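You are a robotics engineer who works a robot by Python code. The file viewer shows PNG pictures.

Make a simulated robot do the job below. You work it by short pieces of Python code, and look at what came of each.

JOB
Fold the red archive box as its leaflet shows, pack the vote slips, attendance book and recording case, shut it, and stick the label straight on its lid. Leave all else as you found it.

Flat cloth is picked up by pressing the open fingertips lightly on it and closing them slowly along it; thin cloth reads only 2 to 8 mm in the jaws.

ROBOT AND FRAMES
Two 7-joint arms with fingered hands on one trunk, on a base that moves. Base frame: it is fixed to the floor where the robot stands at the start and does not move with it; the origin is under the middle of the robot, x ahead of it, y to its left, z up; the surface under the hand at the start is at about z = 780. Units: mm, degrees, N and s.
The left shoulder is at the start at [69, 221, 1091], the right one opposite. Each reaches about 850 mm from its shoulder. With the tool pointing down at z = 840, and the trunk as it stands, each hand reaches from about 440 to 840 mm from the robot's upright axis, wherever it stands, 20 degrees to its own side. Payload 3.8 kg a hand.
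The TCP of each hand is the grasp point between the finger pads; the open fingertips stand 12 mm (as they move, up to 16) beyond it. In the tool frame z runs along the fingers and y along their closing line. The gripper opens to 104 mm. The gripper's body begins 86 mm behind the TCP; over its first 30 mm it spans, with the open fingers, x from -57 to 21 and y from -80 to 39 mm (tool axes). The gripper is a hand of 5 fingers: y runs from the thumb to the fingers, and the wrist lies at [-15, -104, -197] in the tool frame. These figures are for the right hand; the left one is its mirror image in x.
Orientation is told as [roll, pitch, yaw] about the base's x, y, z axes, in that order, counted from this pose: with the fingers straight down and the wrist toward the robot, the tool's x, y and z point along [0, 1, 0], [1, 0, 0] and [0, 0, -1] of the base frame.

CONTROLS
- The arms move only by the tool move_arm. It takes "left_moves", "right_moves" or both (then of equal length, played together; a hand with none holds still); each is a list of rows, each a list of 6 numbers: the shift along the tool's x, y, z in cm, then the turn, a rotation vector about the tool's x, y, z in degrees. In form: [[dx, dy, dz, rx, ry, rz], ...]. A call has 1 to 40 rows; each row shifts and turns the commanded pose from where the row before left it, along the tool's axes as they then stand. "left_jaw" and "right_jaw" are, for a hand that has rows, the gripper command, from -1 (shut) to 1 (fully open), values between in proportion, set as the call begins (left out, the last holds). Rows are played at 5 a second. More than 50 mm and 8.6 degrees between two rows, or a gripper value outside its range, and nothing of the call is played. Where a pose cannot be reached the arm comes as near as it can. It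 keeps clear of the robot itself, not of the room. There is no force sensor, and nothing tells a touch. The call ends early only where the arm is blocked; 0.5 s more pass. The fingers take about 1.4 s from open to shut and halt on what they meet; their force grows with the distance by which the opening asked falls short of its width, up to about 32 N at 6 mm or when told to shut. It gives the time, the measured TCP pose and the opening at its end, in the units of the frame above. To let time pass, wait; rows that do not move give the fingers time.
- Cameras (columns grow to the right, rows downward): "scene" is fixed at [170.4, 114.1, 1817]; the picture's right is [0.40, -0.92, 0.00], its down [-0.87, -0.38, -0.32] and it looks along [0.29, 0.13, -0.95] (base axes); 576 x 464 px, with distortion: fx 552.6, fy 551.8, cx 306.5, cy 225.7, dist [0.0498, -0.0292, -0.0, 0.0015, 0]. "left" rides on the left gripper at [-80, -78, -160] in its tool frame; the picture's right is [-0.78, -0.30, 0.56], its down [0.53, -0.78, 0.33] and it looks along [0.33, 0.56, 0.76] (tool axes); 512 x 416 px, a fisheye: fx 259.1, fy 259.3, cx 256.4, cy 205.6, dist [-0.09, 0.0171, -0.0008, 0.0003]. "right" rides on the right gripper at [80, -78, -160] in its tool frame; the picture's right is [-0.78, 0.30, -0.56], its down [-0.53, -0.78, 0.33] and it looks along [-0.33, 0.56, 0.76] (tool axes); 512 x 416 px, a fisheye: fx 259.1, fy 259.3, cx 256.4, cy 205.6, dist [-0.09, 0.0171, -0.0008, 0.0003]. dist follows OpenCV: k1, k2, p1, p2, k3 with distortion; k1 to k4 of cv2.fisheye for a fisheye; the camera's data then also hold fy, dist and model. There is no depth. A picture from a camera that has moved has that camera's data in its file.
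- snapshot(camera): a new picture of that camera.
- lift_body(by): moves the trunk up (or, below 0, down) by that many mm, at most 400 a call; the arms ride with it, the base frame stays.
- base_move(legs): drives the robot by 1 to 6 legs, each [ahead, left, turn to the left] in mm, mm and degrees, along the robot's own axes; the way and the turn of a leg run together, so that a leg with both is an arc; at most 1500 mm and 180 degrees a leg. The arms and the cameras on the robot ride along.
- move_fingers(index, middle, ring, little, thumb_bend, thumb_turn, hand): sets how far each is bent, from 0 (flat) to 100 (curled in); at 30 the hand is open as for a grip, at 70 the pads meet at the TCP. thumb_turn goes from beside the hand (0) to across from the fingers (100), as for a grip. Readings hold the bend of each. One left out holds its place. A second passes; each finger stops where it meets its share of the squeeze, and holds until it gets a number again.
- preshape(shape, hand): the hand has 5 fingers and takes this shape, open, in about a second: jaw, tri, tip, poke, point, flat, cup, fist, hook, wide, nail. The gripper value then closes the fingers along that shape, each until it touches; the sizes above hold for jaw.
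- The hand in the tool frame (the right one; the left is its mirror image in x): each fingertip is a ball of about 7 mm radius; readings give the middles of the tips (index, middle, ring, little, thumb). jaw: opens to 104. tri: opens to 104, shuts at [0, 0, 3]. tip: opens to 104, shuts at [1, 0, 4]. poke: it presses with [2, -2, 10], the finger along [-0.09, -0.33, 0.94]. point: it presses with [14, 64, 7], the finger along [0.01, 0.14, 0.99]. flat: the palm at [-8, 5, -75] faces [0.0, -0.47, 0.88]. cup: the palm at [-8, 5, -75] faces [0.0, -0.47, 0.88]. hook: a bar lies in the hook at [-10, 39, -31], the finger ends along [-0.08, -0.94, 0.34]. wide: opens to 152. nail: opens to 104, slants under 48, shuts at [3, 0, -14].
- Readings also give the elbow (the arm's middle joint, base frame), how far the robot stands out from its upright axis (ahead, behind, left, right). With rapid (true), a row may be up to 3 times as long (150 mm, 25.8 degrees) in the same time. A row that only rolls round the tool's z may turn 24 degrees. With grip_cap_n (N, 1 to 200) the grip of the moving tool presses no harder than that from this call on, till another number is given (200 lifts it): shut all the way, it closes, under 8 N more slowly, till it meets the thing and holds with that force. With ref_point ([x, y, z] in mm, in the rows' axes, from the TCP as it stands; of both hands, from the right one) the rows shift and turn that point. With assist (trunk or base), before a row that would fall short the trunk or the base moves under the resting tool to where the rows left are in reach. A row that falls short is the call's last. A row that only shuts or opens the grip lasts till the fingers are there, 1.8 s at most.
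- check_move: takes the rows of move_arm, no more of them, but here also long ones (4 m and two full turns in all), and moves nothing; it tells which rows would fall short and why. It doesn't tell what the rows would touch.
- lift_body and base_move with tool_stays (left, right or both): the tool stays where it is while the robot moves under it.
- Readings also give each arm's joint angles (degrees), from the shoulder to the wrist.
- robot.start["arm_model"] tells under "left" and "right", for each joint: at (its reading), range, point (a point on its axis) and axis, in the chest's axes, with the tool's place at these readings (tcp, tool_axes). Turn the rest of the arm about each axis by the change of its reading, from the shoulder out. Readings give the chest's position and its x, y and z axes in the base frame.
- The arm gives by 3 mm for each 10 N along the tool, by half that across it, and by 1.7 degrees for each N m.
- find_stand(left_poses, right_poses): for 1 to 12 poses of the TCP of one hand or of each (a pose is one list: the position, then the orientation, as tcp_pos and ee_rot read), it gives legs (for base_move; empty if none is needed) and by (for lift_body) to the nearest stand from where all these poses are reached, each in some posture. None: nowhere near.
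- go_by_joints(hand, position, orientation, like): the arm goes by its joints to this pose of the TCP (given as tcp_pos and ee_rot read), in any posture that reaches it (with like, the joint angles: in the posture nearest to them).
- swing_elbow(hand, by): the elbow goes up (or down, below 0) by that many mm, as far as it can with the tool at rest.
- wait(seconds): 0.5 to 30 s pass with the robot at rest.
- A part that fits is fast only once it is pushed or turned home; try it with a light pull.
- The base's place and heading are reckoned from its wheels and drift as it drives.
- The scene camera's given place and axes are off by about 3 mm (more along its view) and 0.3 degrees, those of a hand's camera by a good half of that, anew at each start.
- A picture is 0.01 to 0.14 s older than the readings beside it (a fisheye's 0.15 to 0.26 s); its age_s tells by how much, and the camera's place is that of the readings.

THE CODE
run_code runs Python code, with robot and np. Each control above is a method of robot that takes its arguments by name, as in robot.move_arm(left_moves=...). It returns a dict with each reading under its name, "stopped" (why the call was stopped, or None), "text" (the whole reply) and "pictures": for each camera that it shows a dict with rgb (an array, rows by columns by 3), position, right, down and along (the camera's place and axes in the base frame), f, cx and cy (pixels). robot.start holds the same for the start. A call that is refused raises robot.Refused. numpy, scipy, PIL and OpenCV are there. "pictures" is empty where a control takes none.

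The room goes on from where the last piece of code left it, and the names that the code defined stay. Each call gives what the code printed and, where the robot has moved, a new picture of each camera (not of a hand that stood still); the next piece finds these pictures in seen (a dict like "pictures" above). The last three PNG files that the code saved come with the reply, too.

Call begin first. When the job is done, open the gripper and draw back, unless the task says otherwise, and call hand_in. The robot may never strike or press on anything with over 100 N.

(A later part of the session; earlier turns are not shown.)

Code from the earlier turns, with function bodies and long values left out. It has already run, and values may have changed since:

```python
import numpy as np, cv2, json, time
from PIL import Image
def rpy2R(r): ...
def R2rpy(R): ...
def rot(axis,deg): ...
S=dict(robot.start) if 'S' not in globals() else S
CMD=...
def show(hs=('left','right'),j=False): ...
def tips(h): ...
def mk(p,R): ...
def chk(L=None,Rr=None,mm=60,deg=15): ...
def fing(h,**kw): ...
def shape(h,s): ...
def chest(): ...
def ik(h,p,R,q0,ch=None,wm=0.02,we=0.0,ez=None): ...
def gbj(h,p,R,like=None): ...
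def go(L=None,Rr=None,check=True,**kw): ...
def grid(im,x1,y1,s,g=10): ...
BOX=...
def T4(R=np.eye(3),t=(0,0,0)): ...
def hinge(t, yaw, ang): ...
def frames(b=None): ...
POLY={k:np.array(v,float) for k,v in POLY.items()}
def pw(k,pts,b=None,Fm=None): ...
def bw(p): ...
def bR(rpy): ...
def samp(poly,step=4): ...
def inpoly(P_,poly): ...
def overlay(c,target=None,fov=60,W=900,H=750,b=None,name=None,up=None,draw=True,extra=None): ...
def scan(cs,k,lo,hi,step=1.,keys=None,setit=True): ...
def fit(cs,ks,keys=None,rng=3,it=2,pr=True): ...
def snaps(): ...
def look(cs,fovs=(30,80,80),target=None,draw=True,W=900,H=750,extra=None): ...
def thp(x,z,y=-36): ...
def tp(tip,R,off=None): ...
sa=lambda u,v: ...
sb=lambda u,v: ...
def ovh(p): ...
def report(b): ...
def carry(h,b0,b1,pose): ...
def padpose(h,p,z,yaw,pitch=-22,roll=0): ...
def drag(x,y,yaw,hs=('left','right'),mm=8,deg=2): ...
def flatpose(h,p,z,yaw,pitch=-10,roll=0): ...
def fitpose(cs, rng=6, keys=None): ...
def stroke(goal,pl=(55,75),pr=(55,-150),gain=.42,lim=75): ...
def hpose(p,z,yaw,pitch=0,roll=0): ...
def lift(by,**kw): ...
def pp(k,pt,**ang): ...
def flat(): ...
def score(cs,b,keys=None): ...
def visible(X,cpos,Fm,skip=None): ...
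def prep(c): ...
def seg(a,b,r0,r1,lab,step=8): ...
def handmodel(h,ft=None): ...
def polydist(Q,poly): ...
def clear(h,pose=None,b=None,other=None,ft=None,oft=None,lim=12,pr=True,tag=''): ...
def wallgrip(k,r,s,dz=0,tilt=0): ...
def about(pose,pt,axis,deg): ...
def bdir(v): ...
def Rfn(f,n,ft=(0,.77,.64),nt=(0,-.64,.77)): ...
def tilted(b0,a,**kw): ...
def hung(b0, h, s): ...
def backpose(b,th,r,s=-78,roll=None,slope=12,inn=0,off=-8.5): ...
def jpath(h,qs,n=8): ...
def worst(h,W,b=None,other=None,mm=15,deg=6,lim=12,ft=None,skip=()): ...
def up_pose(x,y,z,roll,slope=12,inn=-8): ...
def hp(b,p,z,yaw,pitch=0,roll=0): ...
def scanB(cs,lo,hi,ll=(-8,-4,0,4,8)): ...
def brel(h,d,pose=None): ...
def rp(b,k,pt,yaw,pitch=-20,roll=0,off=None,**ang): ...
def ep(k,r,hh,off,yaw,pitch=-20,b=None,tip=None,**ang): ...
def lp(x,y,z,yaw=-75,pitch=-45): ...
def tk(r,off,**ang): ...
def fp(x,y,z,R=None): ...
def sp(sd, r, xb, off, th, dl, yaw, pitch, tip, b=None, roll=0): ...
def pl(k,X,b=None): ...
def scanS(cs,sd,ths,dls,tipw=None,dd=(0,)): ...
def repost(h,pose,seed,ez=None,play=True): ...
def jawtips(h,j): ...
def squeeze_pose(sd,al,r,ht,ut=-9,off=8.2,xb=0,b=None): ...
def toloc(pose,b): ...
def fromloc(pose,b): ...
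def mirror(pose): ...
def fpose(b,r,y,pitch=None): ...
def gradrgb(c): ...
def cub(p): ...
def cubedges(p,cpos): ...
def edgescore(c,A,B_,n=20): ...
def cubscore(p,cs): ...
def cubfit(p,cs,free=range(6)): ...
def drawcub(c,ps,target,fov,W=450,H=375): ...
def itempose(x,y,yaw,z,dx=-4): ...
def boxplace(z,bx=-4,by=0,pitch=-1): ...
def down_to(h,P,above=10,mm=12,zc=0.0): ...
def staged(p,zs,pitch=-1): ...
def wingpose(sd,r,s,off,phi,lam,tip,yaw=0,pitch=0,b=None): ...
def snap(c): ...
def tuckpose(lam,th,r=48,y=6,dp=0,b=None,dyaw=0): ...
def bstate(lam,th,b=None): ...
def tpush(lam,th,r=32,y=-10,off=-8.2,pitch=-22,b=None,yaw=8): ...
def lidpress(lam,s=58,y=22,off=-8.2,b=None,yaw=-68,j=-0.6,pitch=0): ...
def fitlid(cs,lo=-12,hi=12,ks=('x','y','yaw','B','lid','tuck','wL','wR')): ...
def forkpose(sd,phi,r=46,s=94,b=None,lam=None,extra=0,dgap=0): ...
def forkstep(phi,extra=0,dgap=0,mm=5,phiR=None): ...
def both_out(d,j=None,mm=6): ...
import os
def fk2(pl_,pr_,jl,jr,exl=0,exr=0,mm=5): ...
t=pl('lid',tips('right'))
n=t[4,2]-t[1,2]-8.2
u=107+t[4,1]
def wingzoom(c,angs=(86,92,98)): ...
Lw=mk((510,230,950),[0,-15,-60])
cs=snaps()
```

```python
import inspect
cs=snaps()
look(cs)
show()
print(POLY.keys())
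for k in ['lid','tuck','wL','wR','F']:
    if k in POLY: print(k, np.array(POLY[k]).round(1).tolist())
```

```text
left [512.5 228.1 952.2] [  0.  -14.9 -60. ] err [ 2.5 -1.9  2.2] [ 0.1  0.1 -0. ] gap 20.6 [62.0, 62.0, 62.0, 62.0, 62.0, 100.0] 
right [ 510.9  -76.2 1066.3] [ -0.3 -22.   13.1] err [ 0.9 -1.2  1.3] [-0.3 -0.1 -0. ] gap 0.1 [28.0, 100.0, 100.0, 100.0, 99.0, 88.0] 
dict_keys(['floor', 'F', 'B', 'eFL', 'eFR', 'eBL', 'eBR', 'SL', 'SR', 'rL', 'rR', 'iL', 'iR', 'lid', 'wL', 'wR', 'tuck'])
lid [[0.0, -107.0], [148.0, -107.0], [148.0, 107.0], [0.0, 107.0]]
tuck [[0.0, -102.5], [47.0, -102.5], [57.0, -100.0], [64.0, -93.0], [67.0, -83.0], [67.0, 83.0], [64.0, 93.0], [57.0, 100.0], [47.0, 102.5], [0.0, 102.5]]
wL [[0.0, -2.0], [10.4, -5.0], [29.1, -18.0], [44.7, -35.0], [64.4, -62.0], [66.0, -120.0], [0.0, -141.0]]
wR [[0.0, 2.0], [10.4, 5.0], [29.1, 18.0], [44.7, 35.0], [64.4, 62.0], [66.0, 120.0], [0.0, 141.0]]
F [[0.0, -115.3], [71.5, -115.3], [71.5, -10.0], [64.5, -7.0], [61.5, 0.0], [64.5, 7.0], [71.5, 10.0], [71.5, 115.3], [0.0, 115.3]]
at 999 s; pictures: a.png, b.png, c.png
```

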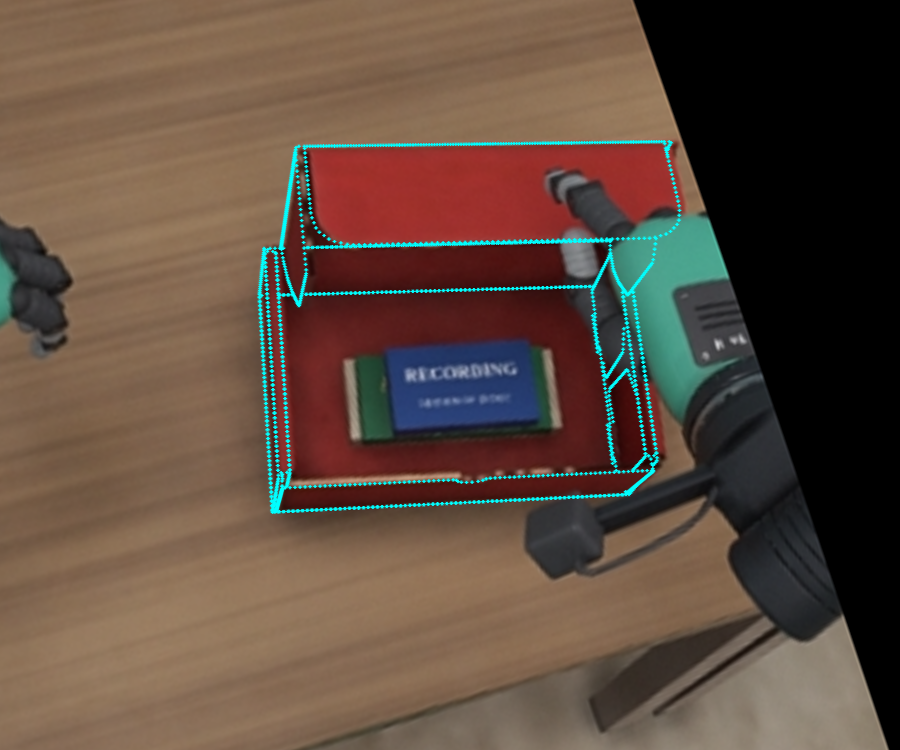

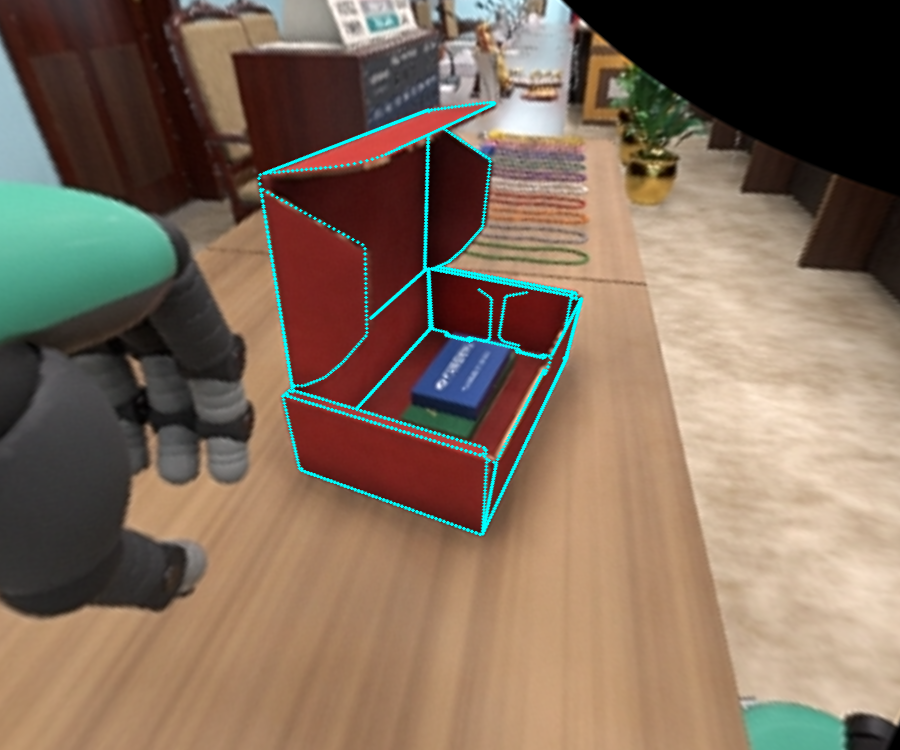

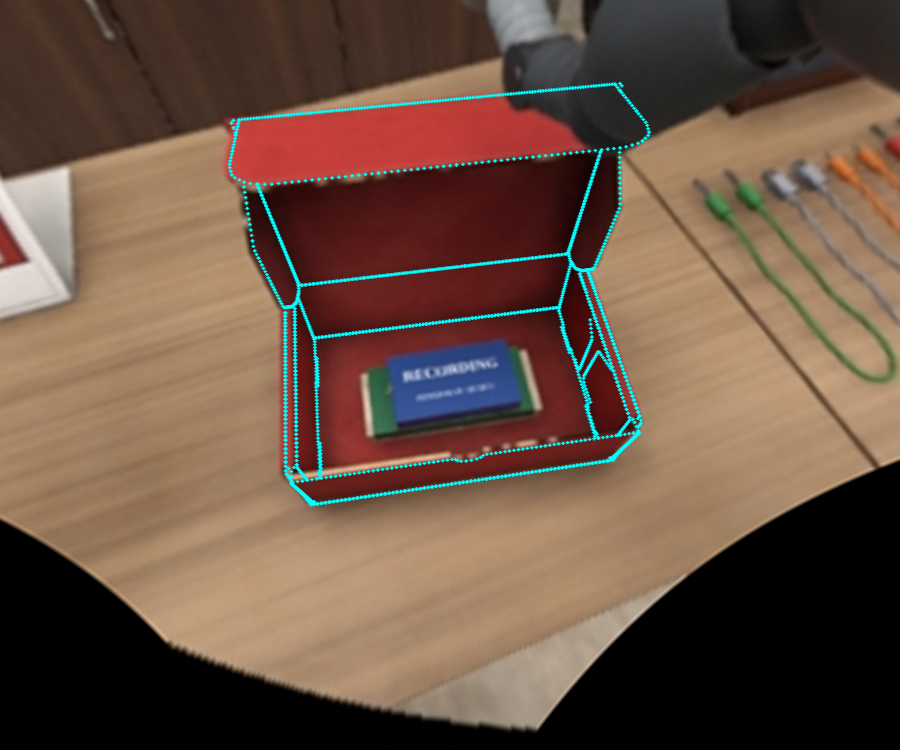

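```python
p0=tpush(3.5,77,off=-35)[0]; p1=tpush(3.5,77,off=-11)[0]
print(p0[0],p1[0])
arc=[tpush(l,t)[0] for l,t in [(5,88),(14,90),(22,90)]]
for a in arc: print(a[0])
go(None,[p0],mm=15,deg=4)
go(None,[p1],mm=6,deg=2)
go(None,arc,mm=4,deg=2,tol=12)
show()
cs=snaps()
BOX.update(bstate(22,90))
fitlid(cs)
print({k:round(float(v),1) for k,v in BOX.items()})
print('tip in tuck', pl('tuck',tips('right')[0],BOX))
look(cs)
```

```text
[ 552.6  -70.1 1016.3] [548.7 -70.5 992.6]
[542.2 -71.1 982.7]
[518.7 -73.3 972.6]
[499.5 -75.2 961.6]
right [ 551.8  -70.3 1014.5] [ -0.2 -21.8  13.7] err [-0.8 -0.2 -1.8] [-0.2  0.2  0.1] gap 0.1 [28.0, 100.0, 100.0, 100.0, 99.0, 88.0] 
right [548.8 -71.4 992.7] [ -0.2 -21.9  13.7] err [ 0.1 -0.9  0.1] [-0.2  0.1  0.1] gap 0.1 [28.0, 100.0, 100.0, 100.0, 99.0, 88.0] 
right [501.1 -75.6 963.8] [ -0.1 -22.3  13.7] err [ 1.6 -0.4  2.2] [-0.  -0.3  0.2] gap 96.0 [29.0, 100.0, 100.0, 100.0, 99.0, 88.0] 
left [512.3 227.8 952.1] [  0.  -14.9 -60. ] err [ 2.3 -2.2  2.1] [ 0.1  0.1 -0. ] gap 20.6 [62.0, 62.0, 62.0, 62.0, 62.0, 100.0] 
right [501.1 -75.6 963.8] [ -0.1 -22.3  13.7] err [ 1.6 -0.4  2.2] [-0.  -0.3  0.2] gap 96.0 [29.0, 100.0, 100.0, 100.0, 99.0, 88.0] 
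{'x': 566.5, 'y': -37.7, 'yaw': 5.9, 'B': 90.1, 'lid': 22.3, 'tuck': 87.0, 'wL': 92.1, 'wR': 96.7} 1484
{'x': 566.5, 'y': -37.7, 'z': 780.7, 'yaw': 5.9, 'roll': 0.0, 'pitch': 0.0, 'F': 85.0, 'B': 90.1, 'eFL': 92.0, 'eFR': 93.7, 'eBL': 92.0, 'eBR': 93.3, 'SL': 90.0, 'SR': 90.0, 'rL': 90.0, 'rR': 90.0, 'iL': 90.0, 'iR': 90.0, 'lid': 22.3, 'wL': 92.1, 'wR': 96.7, 'tuck': 87.0}
tip in tuck [ 31.1 -10.6  -7.9]
at 1005 s; pictures: scene, right, a.png, b.png, c.png
```

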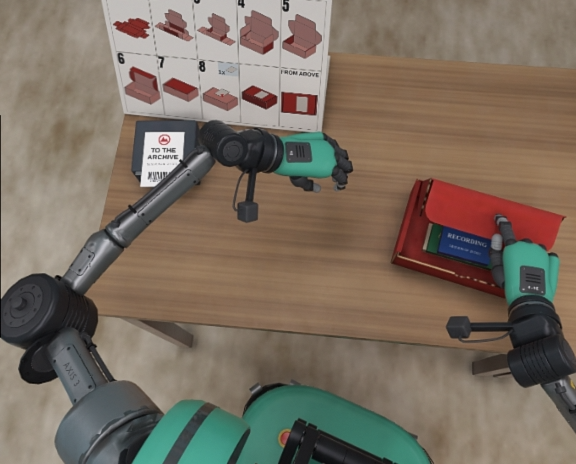

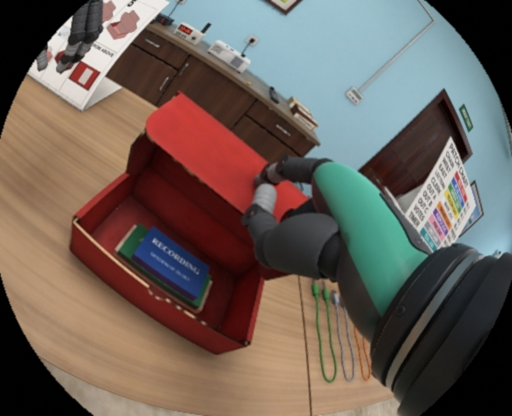

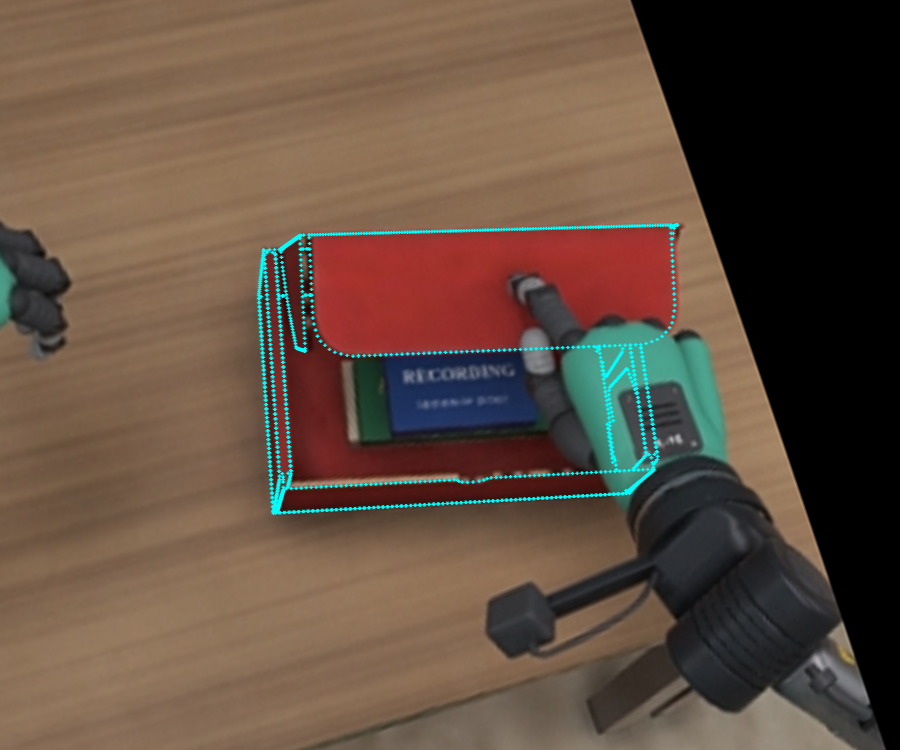

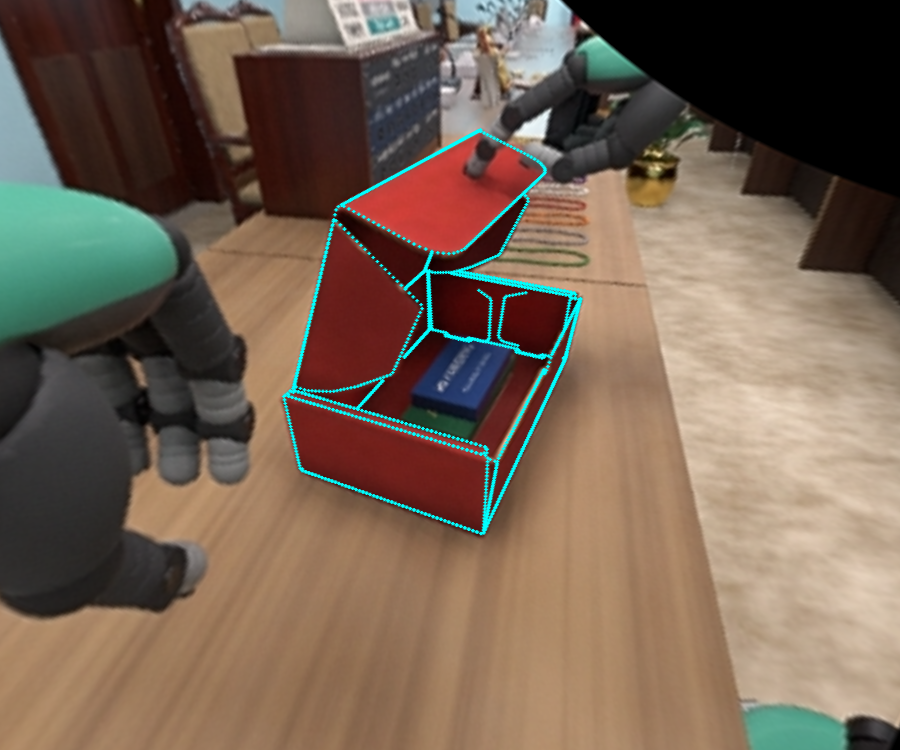

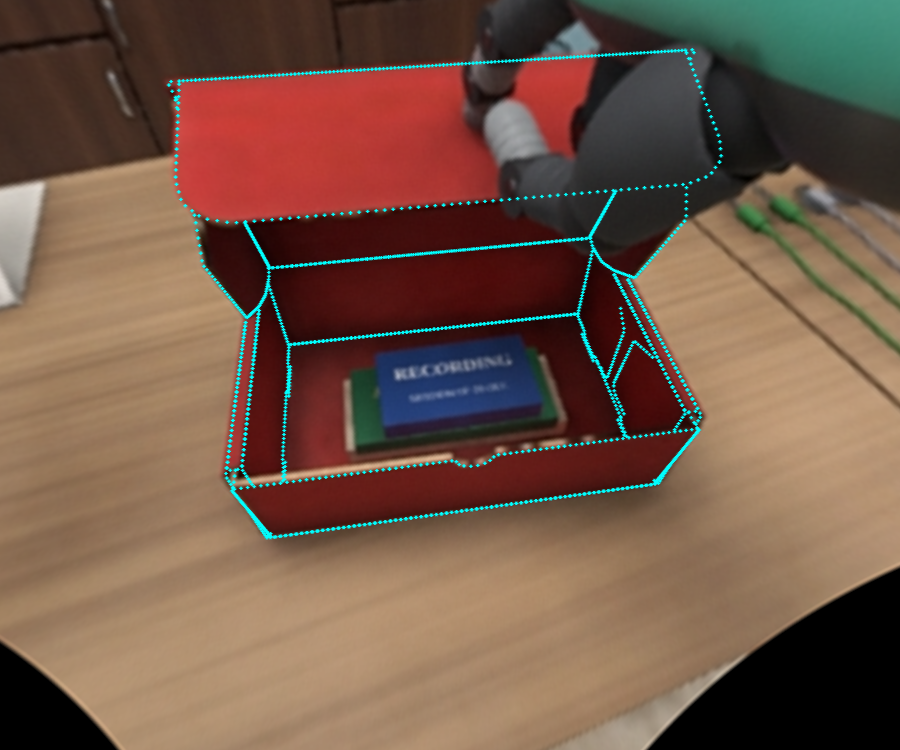

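```python
arc=[tpush(l,t)[0] for l,t in [(27,90),(31,90),(36,89),(42,87)]]
for a in arc: print(a[0])
go(None,arc,mm=4,deg=2,tol=12)
cs=snaps()
BOX.update(bstate(42,87))
fitlid(cs)
print('tip in tuck', pl('tuck',tips('right')[0],BOX))
print('tips in floor', [pl('floor',t,BOX).round(0) for t in tips('right')])
look(cs)
```

```text
[488.3 -76.3 953.4]
[479.9 -77.1 946.2]
[469.9 -78.  936.9]
[458.8 -79.1 925. ]
right [459.1 -81.5 927.5] [ -0.1 -22.4  13.7] err [ 0.3 -2.4  2.5] [ 0.  -0.4  0.2] gap 96.0 [29.0, 100.0, 100.0, 100.0, 99.0, 88.0] 
{'x': 565.7, 'y': -38.1, 'yaw': 6.0, 'B': 89.8, 'lid': 36.1, 'tuck': 92.3, 'wL': 90.7, 'wR': 94.3} 1380
tip in tuck [ 49.4 -11.   -9.4]
tips in floor [array([-56., -11., 169.]), array([-138.,  -46.,  197.]), array([-139.,  -61.,  201.]), array([-139.,  -73.,  205.]), array([-94., -13., 183.])]
at 1009 s; pictures: scene, right, a.png, b.png, c.png
```

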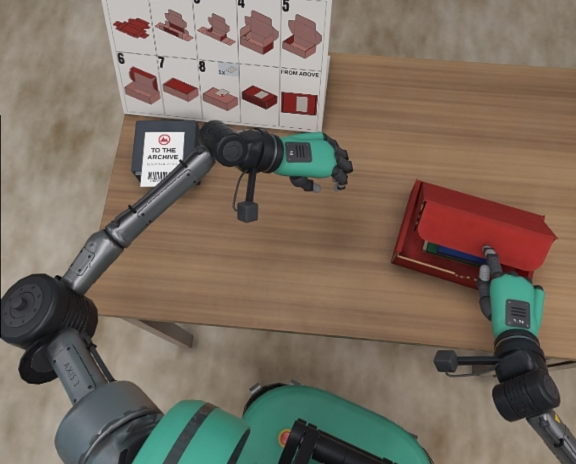

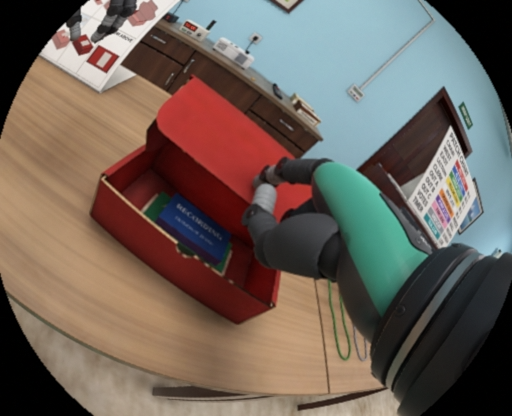

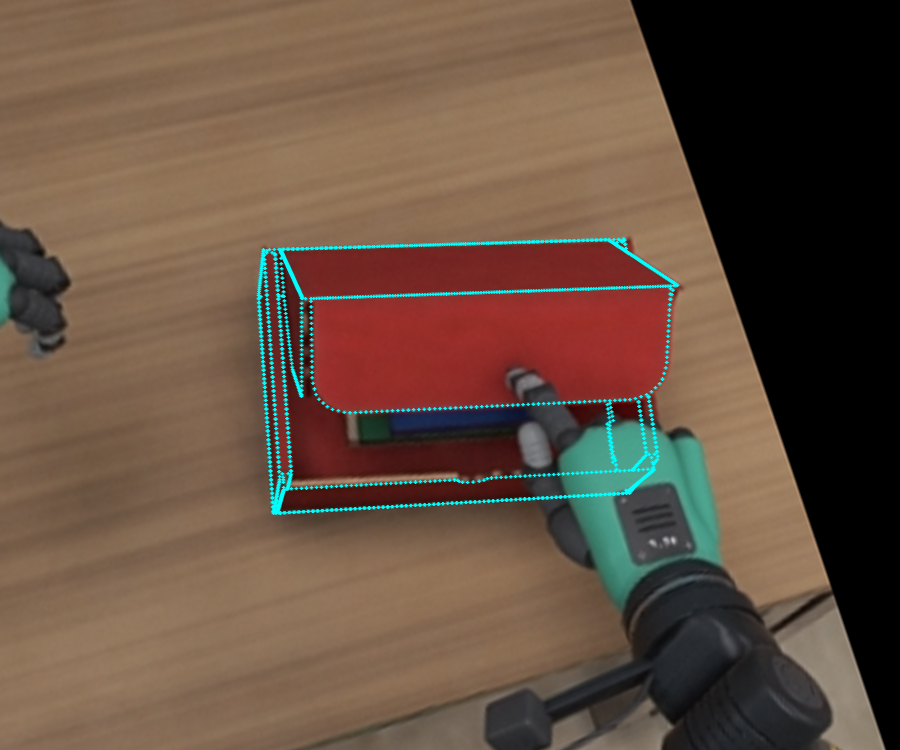

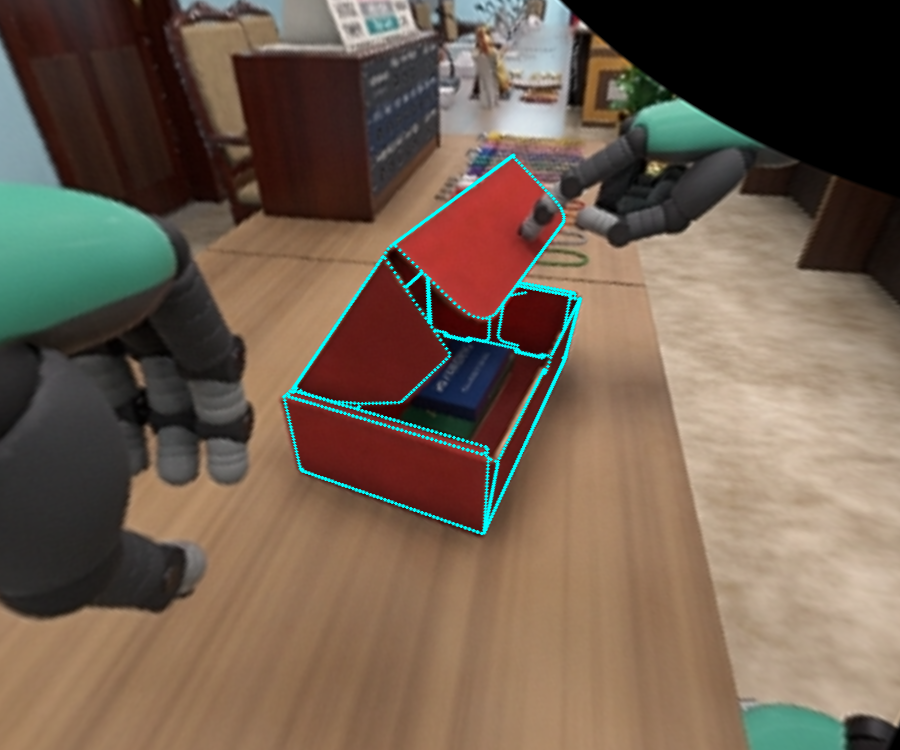

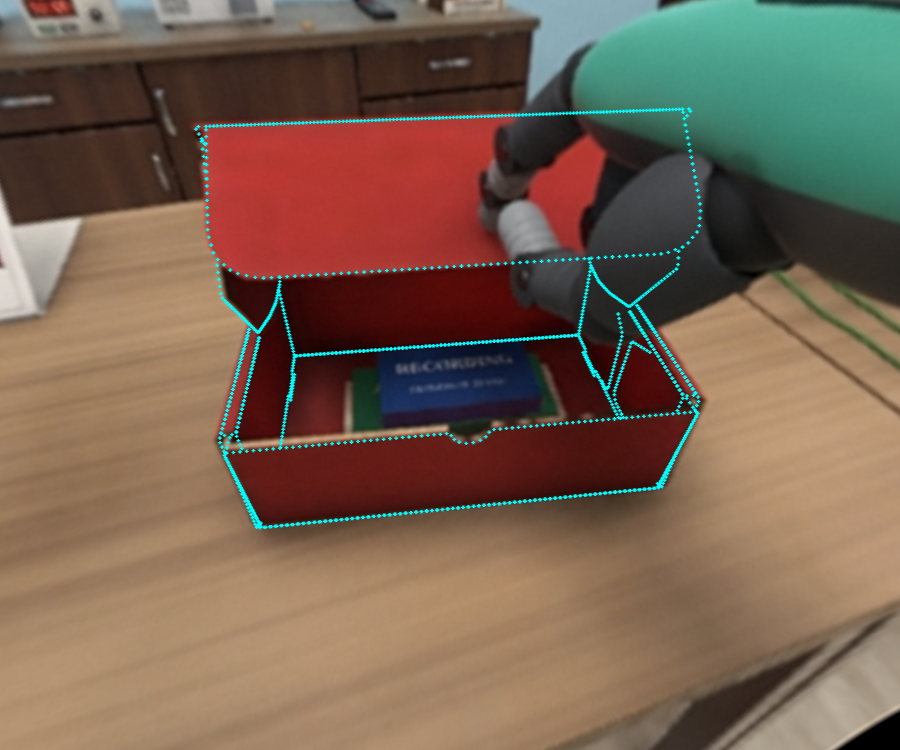

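```python
B8=dict(BOX)
lam0=BOX['lid']+BOX['B']-90
print(lam0)
for lam in [lam0,42,50,58,64,70,80,90]:
    (P,R),b=lidpress(lam,b=B8)
    ft=P+jawtips('left',-0.6)@R.T
    print(round(lam),P.round(0),[pl('lid',t,b).round(0).tolist() for t in ft])
# hand box corners vs lid at lam0
(P,R),b=lidpress(lam0,b=B8)
for pt in [(-24,-40,-40),(-24,-55,-86),(-21,-80,-100),(-24,20,-60),(-24,40,-40),(-80,-78,-160),(15,-104,-197)]:
    print(pt, pl('lid',P+R@np.array(pt,float),b).round(0))
```

```text
35.90980122139669
36 [617. -10. 910.] [[55.0, 4.0, -14.0], [46.0, 11.0, -27.0], [40.0, 16.0, -41.0], [43.0, 20.0, -61.0], [61.0, 40.0, -8.0]]
42 [611. -11. 907.] [[55.0, 4.0, -13.0], [44.0, 11.0, -25.0], [37.0, 16.0, -39.0], [37.0, 20.0, -59.0], [61.0, 40.0, -8.0]]
50 [604. -11. 902.] [[55.0, 4.0, -12.0], [42.0, 11.0, -22.0], [33.0, 16.0, -35.0], [31.0, 20.0, -55.0], [61.0, 40.0, -8.0]]
58 [598. -12. 896.] [[54.0, 4.0, -12.0], [41.0, 11.0, -20.0], [30.0, 16.0, -31.0], [25.0, 20.0, -50.0], [62.0, 40.0, -8.0]]
64 [594. -12. 891.] [[54.0, 4.0, -11.0], [40.0, 11.0, -17.0], [28.0, 16.0, -28.0], [21.0, 20.0, -46.0], [62.0, 40.0, -8.0]]
70 [590. -13. 885.] [[54.0, 4.0, -10.0], [39.0, 11.0, -15.0], [26.0, 16.0, -24.0], [17.0, 20.0, -42.0], [62.0, 40.0, -8.0]]
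80 [586. -13. 875.] [[54.0, 4.0, -9.0], [38.0, 11.0, -11.0], [24.0, 16.0, -18.0], [12.0, 20.0, -33.0], [62.0, 40.0, -8.0]]
90 [584. -13. 866.] [[54.0, 4.0, -8.0], [38.0, 11.0, -8.0], [23.0, 16.0, -12.0], [9.0, 20.0, -26.0], [62.0, 40.0, -9.0]]
(-24, -40, -40) [113.  51.  -9.]
(-24, -55, -86) [154.  65. -31.]
(-21, -80, -100) [169.  89. -34.]
(-24, 20, -60) [116.  -5. -39.]
(-24, 40, -40) [ 96. -23. -33.]
(-80, -78, -160) [249.  65. -26.]
(15, -104, -197) [ 233.  125. -111.]
at 1009 s; pictures: none, as the robot has not moved
```

```python
def lidpress2(lam,s=62,y=22,off=-8.2,b=None,yaw=-68,j=-0.6,tilt=0):
    b=bstate(lam,90,b); ft=jawtips('left',j)
    R=rot([0,0,1],b['yaw'])@rot([0,1,0],tilt)@rpy2R([0,0,yaw]); M=frames(b)['lid']; n=M[:3,2]
    mid=(ft[0]+ft[4])/2; X=pw('lid',(s,y,off),b); P=X-R@mid
    hgt=((P+ft@R.T-M[:3,3])@n).max(); P=P+n*(off-hgt); return (P,R),b
q0=np.array(S['left']['joints']) if isinstance(S.get('left'),dict) and 'joints' in S['left'] else None
print(type(S), list(S.keys())[:30])
for tilt in [0,10,20]:
    (P,R),b=lidpress2(36,b=B8,tilt=tilt)
    print(tilt,P.round(0),R[:,2].round(2),R2rpy(R).round(0))
    print([pl('lid',P+R@np.array(pt,float),b).round(0).tolist() for pt in [(-24,-40,-40),(-24,-55,-86),(-21,-80,-100),(-80,-78,-160)]])
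    up=(P+np.array([25,0,45.]),R)
    chk([(np.array([560,150,1000.]),CMD['left'][1]),(up[0]+[0,0,30],R),up,(P,R)])
```

```text
<class 'dict'> ['stopped', 'text', 'time_s', 'left_tcp_pos', 'left_ee_rot', 'left_finger_gap', 'left_shape', 'left_bend', 'left_fingertips', 'left_joint angles', 'left_elbow', 'right_tcp_pos', 'right_ee_rot', 'right_finger_gap', 'right_shape', 'right_bend', 'right_fingertips', 'right_joint angles', 'right_elbow', 'trunk travel left (down, up)', 'robot x, y, heading', 'stands out', 'chest position', 'chest axes', 'pictures', 'arm_model', "left joints allow a turn about the tool's z of", "right joints allow a turn about the tool's z of", 'taken', 'left hand out of reach, approached as far as the arm can']
0 [614. -10. 913.] [ 0.  0. -1.] [  0.   0. -62.]
[[117.0, 51.0, -9.0], [158.0, 65.0, -31.0], [173.0, 89.0, -34.0], [253.0, 65.0, -26.0]]
7 every row is in reach
left fingertips at the last pose, as now bent (base frame): [[619.0, -29.0, 912.0], [634.0, -21.0, 912.0], [650.0, -14.0, 916.0], [663.0, -10.0, 928.0], [608.0, 4.0, 913.0]]
10 [614. -10. 913.] [-0.2 -0.  -1. ] [ -9.   4. -62.]
[[117.0, 51.0, -18.0], [153.0, 65.0, -47.0], [167.0, 89.0, -53.0], [248.0, 65.0, -58.0]]
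7 every row is in reach
left fingertips at the last pose, as now bent (base frame): [[618.0, -30.0, 911.0], [633.0, -22.0, 908.0], [649.0, -14.0, 909.0], [664.0, -9.0, 919.0], [608.0, 4.0, 913.0]]
20 [614. -10. 912.] [-0.3 -0.  -0.9] [-19.   7. -63.]
[[115.0, 51.0, -27.0], [145.0, 65.0, -62.0], [158.0, 89.0, -70.0], [237.0, 65.0, -89.0]]
7 left hand would fall short: row 5, 6, 7 (row 5: the arm is stretched; short by 23.0 mm and 4.0 degrees; the last pose is in reach with the trunk moved by -150.0 mm; with assist the robot looks for a place from which the rows are in reach)
left fingertips at the last pose, as now bent (base frame): [[618.0, -29.0, 910.0], [632.0, -22.0, 904.0], [648.0, -14.0, 903.0], [664.0, -9.0, 909.0], [607.0, 4.0, 913.0]]
at 1009 s; pictures: scene
```

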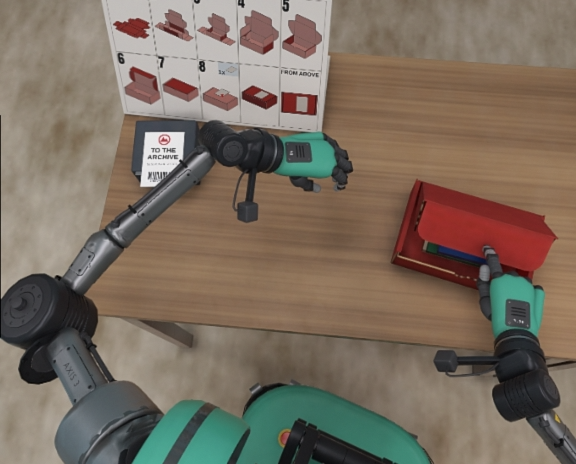

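```python
(P,R),b=lidpress2(36,b=B8,tilt=10)
n=frames(b)['lid'][:3,2]
W=[(np.array([560,190,1000.]),CMD['left'][1]),(P+np.array([25,60,80.]),R),(P+np.array([25,0,60.]),R),(P-n*20,R)]
go(W,None,mm=20,deg=5)
cs=snaps()
fitlid(cs,-5,5)
print([pl('lid',t,BOX).round(0).tolist() for t in tips('left')])
look(cs)
```

```text
left [630.7 -11.1 927. ] [ -9.3   3.7 -62.4] err [ 0.2 -2.5  2.6] [-0. -0. -0.] gap 20.6 [62.0, 62.0, 62.0, 62.0, 62.0, 100.0] 
{'x': 565.9, 'y': -38.9, 'yaw': 5.6, 'B': 92.4, 'lid': 31.4, 'tuck': 94.5, 'wL': 92.9, 'wR': 86.9} 1291
[[60.0, 3.0, -34.0], [50.0, 10.0, -46.0], [41.0, 16.0, -60.0], [41.0, 18.0, -78.0], [66.0, 39.0, -30.0]]
at 1014 s; pictures: scene, right, left, a.png, b.png, c.png
```

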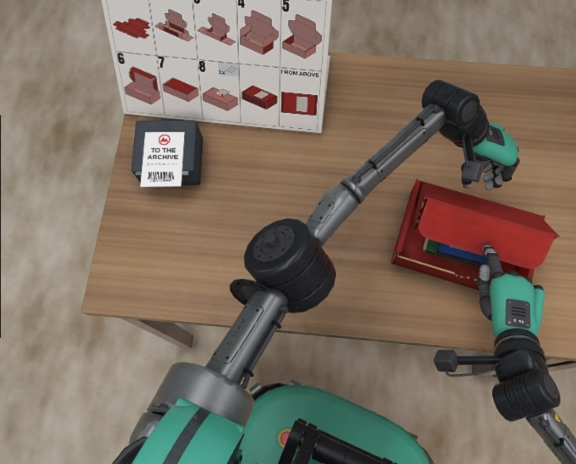

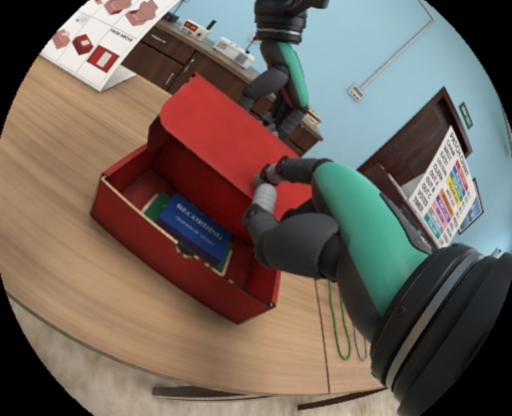

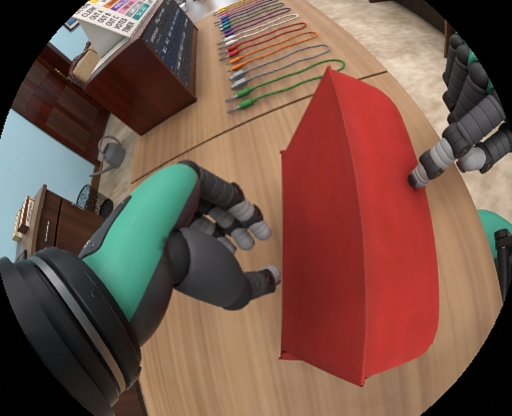

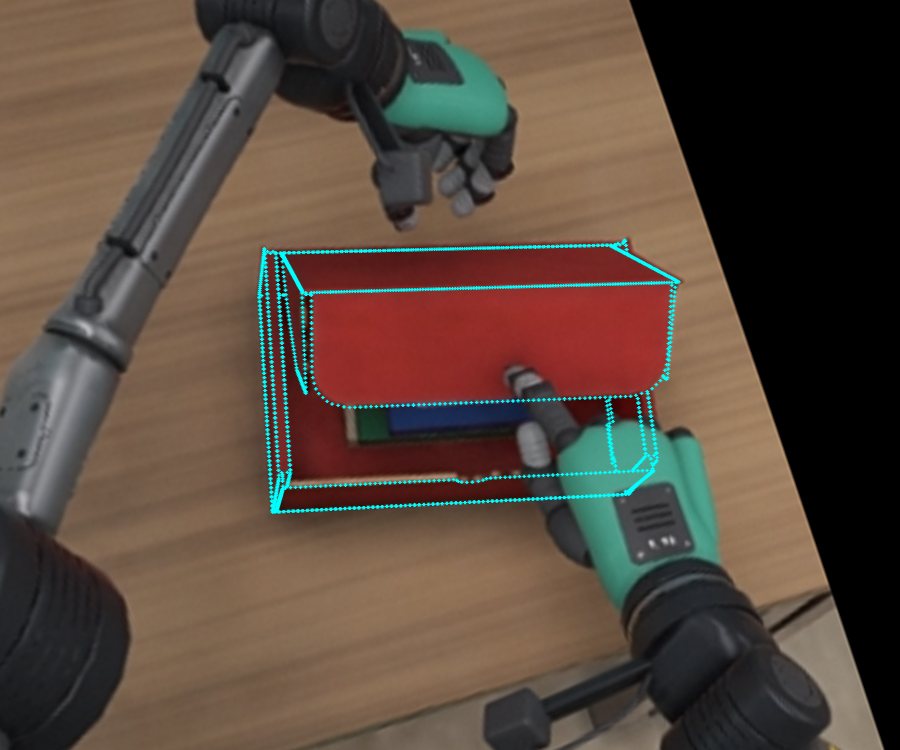

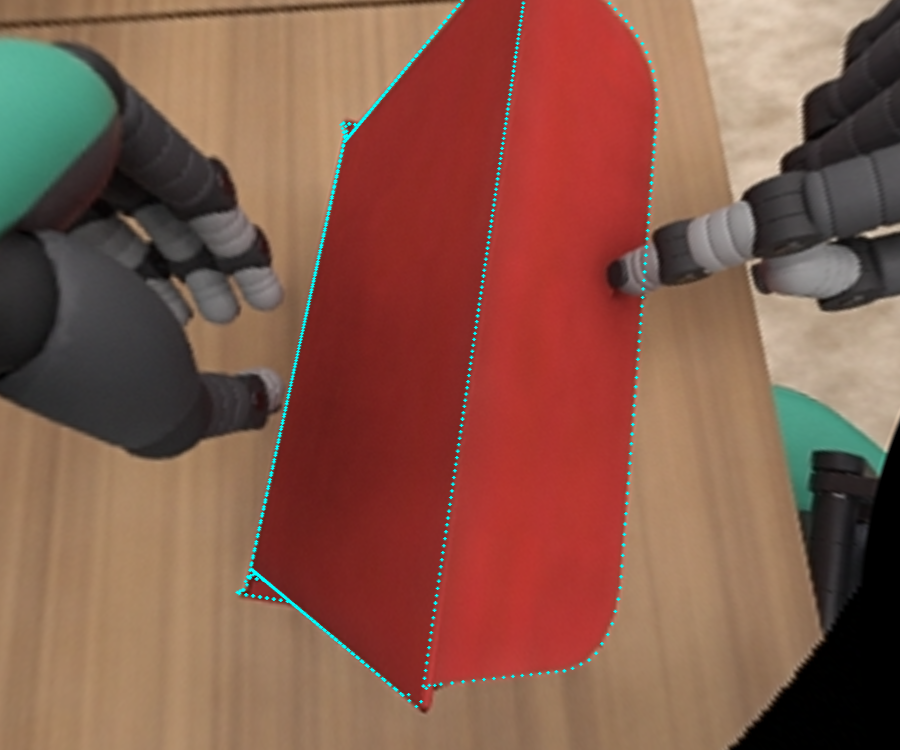

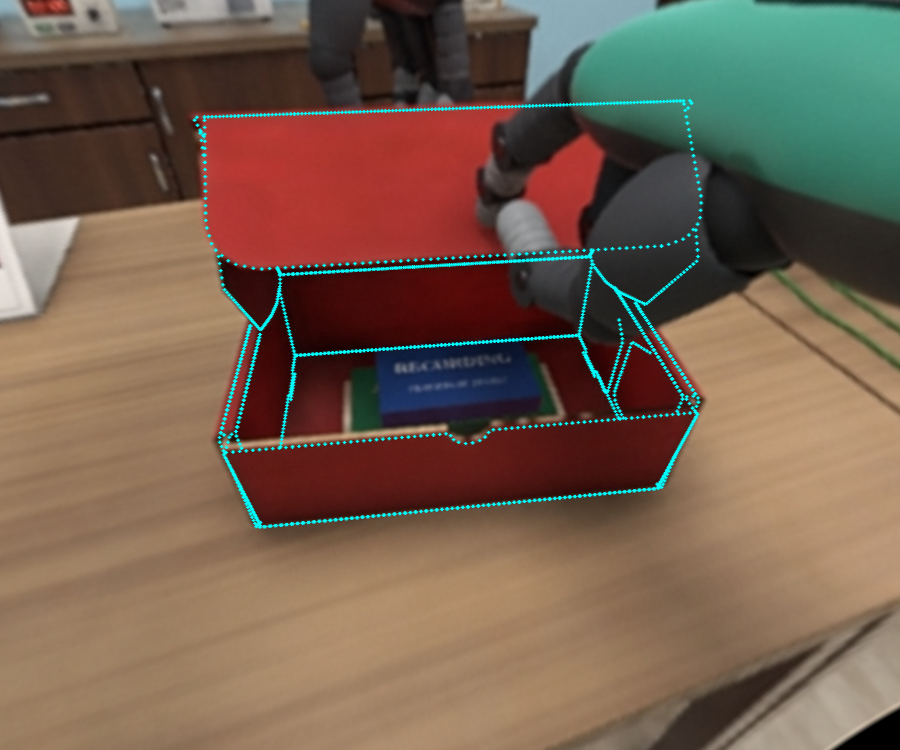

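```python
W=[lidpress2(l,b=B8,tilt=t,off=o)[0] for l,t,o in [(34,10,-9),(38,10,-6),(42,8,-5)]]
go(W,None,mm=3,deg=2,tol=12)
cs=snaps()
BOX.update(bstate(42,87,B8))
fitlid(cs,-8,8)
print('tip in tuck', pl('tuck',tips('right')[0],BOX))
print([pl('lid',t,BOX).round(0).tolist() for t in tips('left')])
look(cs)
```

```text
left [608.6 -11.3 911.6] [ -7.7   3.  -62.4] err [ 2.6 -0.1  4.4] [-0.1  0.2 -0.1] gap 20.4 [62.0, 62.0, 62.0, 62.0, 62.0, 100.0] 
{'x': 565.9, 'y': -38.1, 'yaw': 5.8, 'B': 92.2, 'lid': 38.5, 'tuck': 91.1, 'wL': 91.6, 'wR': 82.2} 1200
tip in tuck [ 34.2 -11.2  -9.8]
[[58.0, 4.0, -14.0], [47.0, 11.0, -25.0], [37.0, 16.0, -39.0], [35.0, 19.0, -57.0], [65.0, 38.0, -12.0]]
at 1016 s; pictures: scene, right, left, a.png, b.png, c.png
```

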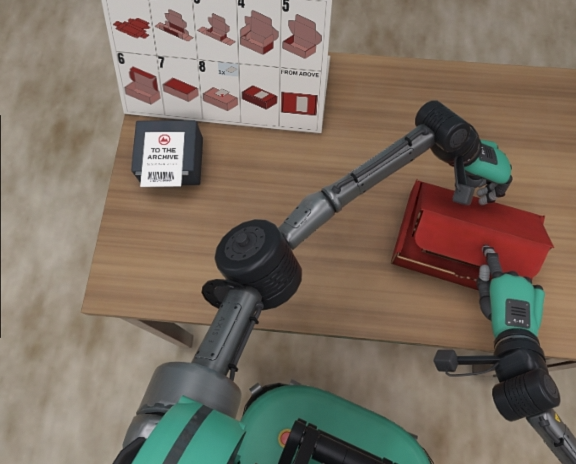

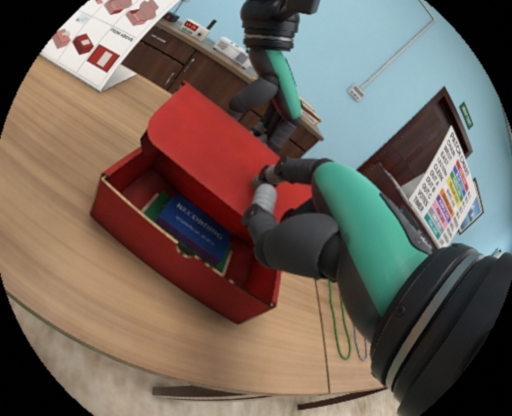

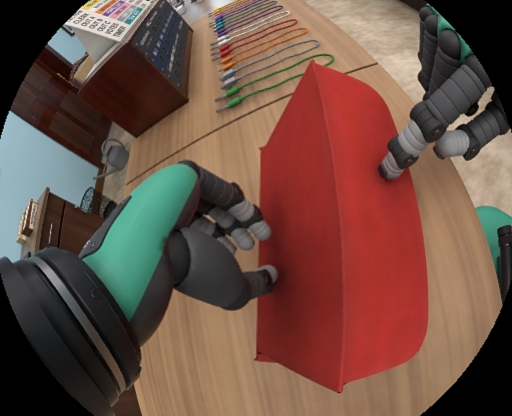

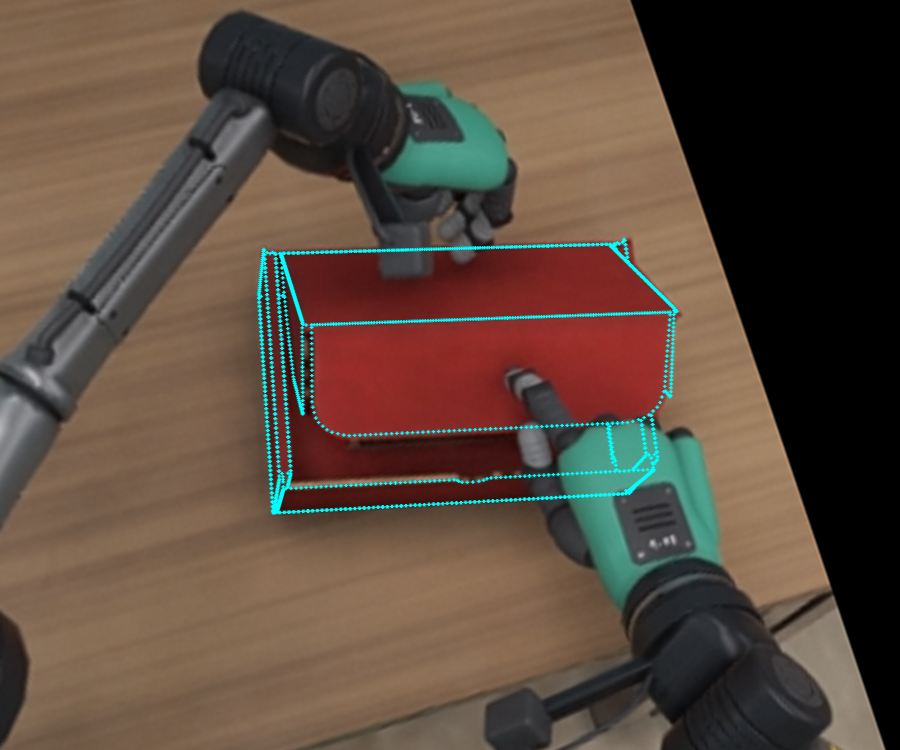

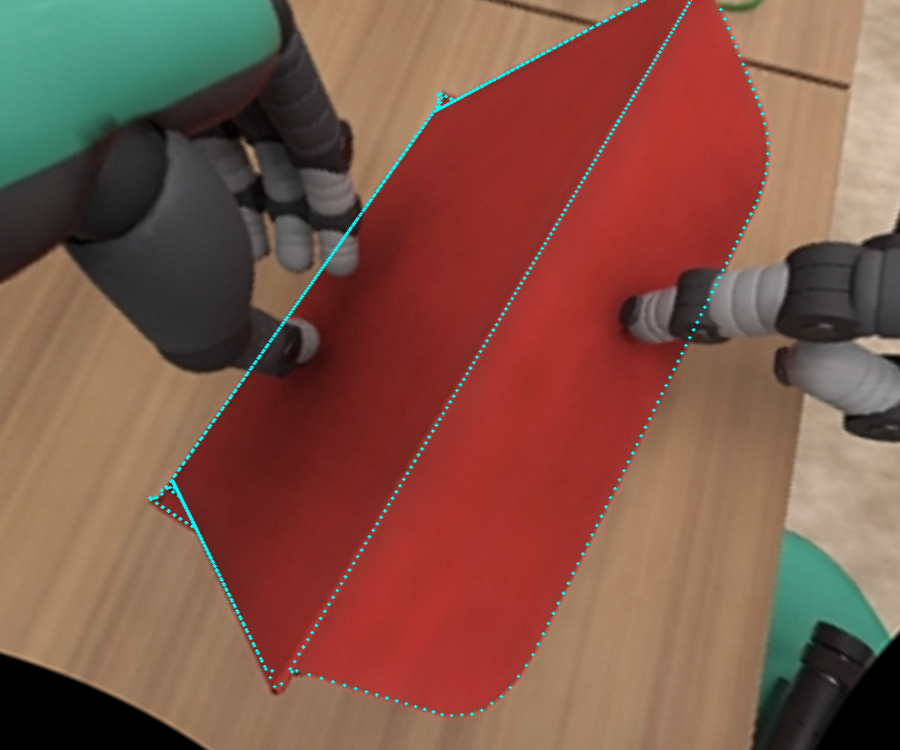

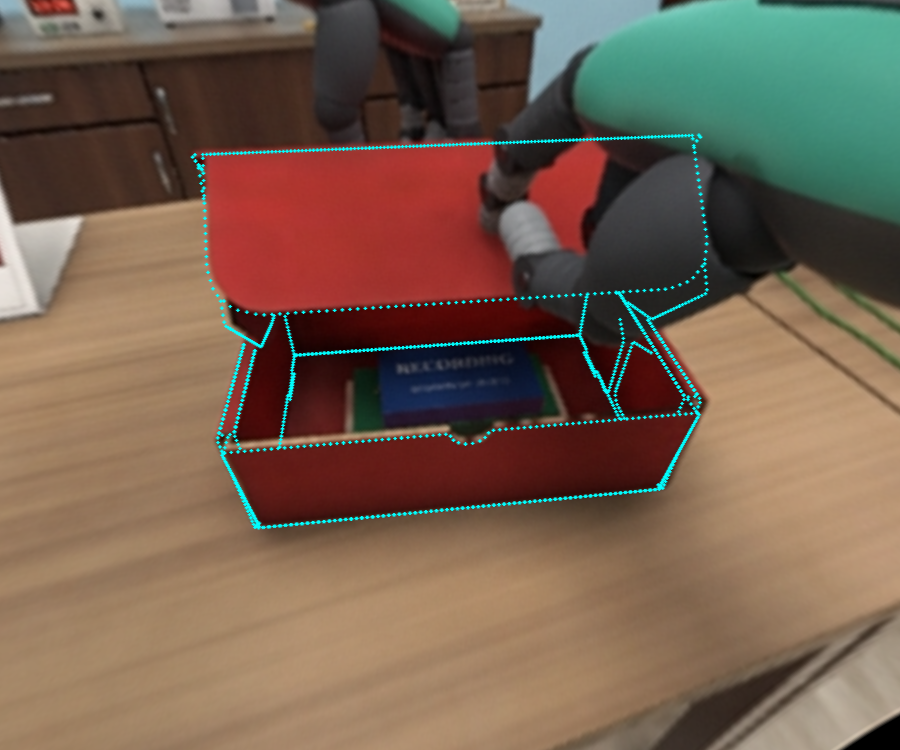

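```python
BOX['wR']=95
print('front wall top',pw('F',(71.5,50,0),B8).round(1), pl('floor',pw('F',(71.5,50,0),B8),B8).round(1))
for l,t in [(42,88),(50,97),(54,102),(58,105),(62,106),(64,106),(70,105),(75,100)]:
    b=bstate(l,t,B8); print(l,t,'tuck tip',pl('floor',pw('tuck',(67,50,0),b),b).round(1),'finger',pl('floor',pw('tuck',(32,-10,-8.2),b),b).round(1))
seq=[(44,90,8),(47,94,7),(50,97,6),(52,100,5)]
WL=[lidpress2(l,b=B8,tilt=t,off=-4)[0] for l,_,t in seq]
WR=[tpush(l,th,b=B8,r=33,off=-7.5)[0] for l,th,_ in seq]
print(CMD['right'][0],[w[0].round(0) for w in WR])
go(WL,WR,mm=3,deg=2,tol=12)
cs=snaps()
BOX.update(bstate(52,100,B8))
fitlid(cs,-8,8,ks=('x','y','yaw','B','lid','tuck'))
print('tip in tuck', pl('tuck',tips('right')[0],BOX))
print([pl('lid',t,BOX).round(0).tolist() for t in tips('left')])
print('tuck tip',pl('floor',pw('tuck',(67,50,0),BOX),BOX).round(1))
look(cs)
```

```text
front wall top [489.6 -96.4 851.9] [-81.7 -50.   71.2]
42 88 tuck tip [-74.7  50.  139.7] finger [-53.1 -10.  168.5]
50 97 tuck tip [-74.2  50.  111.7] finger [-62.  -10.  145.6]
54 102 tuck tip [-71.3  50.   98.6] finger [-64.5 -10.  133.9]
58 105 tuck tip [-69.4  50.   87.2] finger [-67. -10. 123.]
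62 106 tuck tip [-68.9  50.   76.7] finger [-69.7 -10.  112.7]
64 106 tuck tip [-69.   50.   71.7] finger [-71.  -10.  107.6]
70 105 tuck tip [-69.2  50.   56.7] finger [-74.3 -10.   92.3]
75 100 tuck tip [-73.1  50.   44.4] finger [-78.2 -10.   79.9]
[458.8 -79.1 925. ] [array([457., -82., 918.]), array([454., -82., 909.]), array([451., -83., 900.]), array([450., -83., 894.])]
left [597.6 -13.9 902.6] [ -4.8   1.9 -62.1] err [ 0.8 -1.8  3.4] [-0.1  0.2  0. ] gap 19.7 [62.0, 62.0, 62.0, 62.0, 63.0, 100.0] 
right [449.8 -84.  894.2] [ -0.1 -22.4  14. ] err [-0.1 -1.3 -0.1] [ 0.  -0.4  0. ] gap 0.0 [29.0, 100.0, 100.0, 100.0, 99.0, 88.0] 
{'x': 566.4, 'y': -38.3, 'yaw': 7.6, 'B': 91.6, 'lid': 54.6, 'tuck': 99.8} 1188
tip in tuck [ 22.7 -10.1  -7.6]
[[57.0, 1.0, -15.0], [44.0, 8.0, -24.0], [31.0, 13.0, -34.0], [25.0, 16.0, -52.0], [65.0, 38.0, -14.0]]
tuck tip [-76.8  50.   93.7]
at 1020 s; pictures: scene, right, left, a.png, b.png, c.png
```

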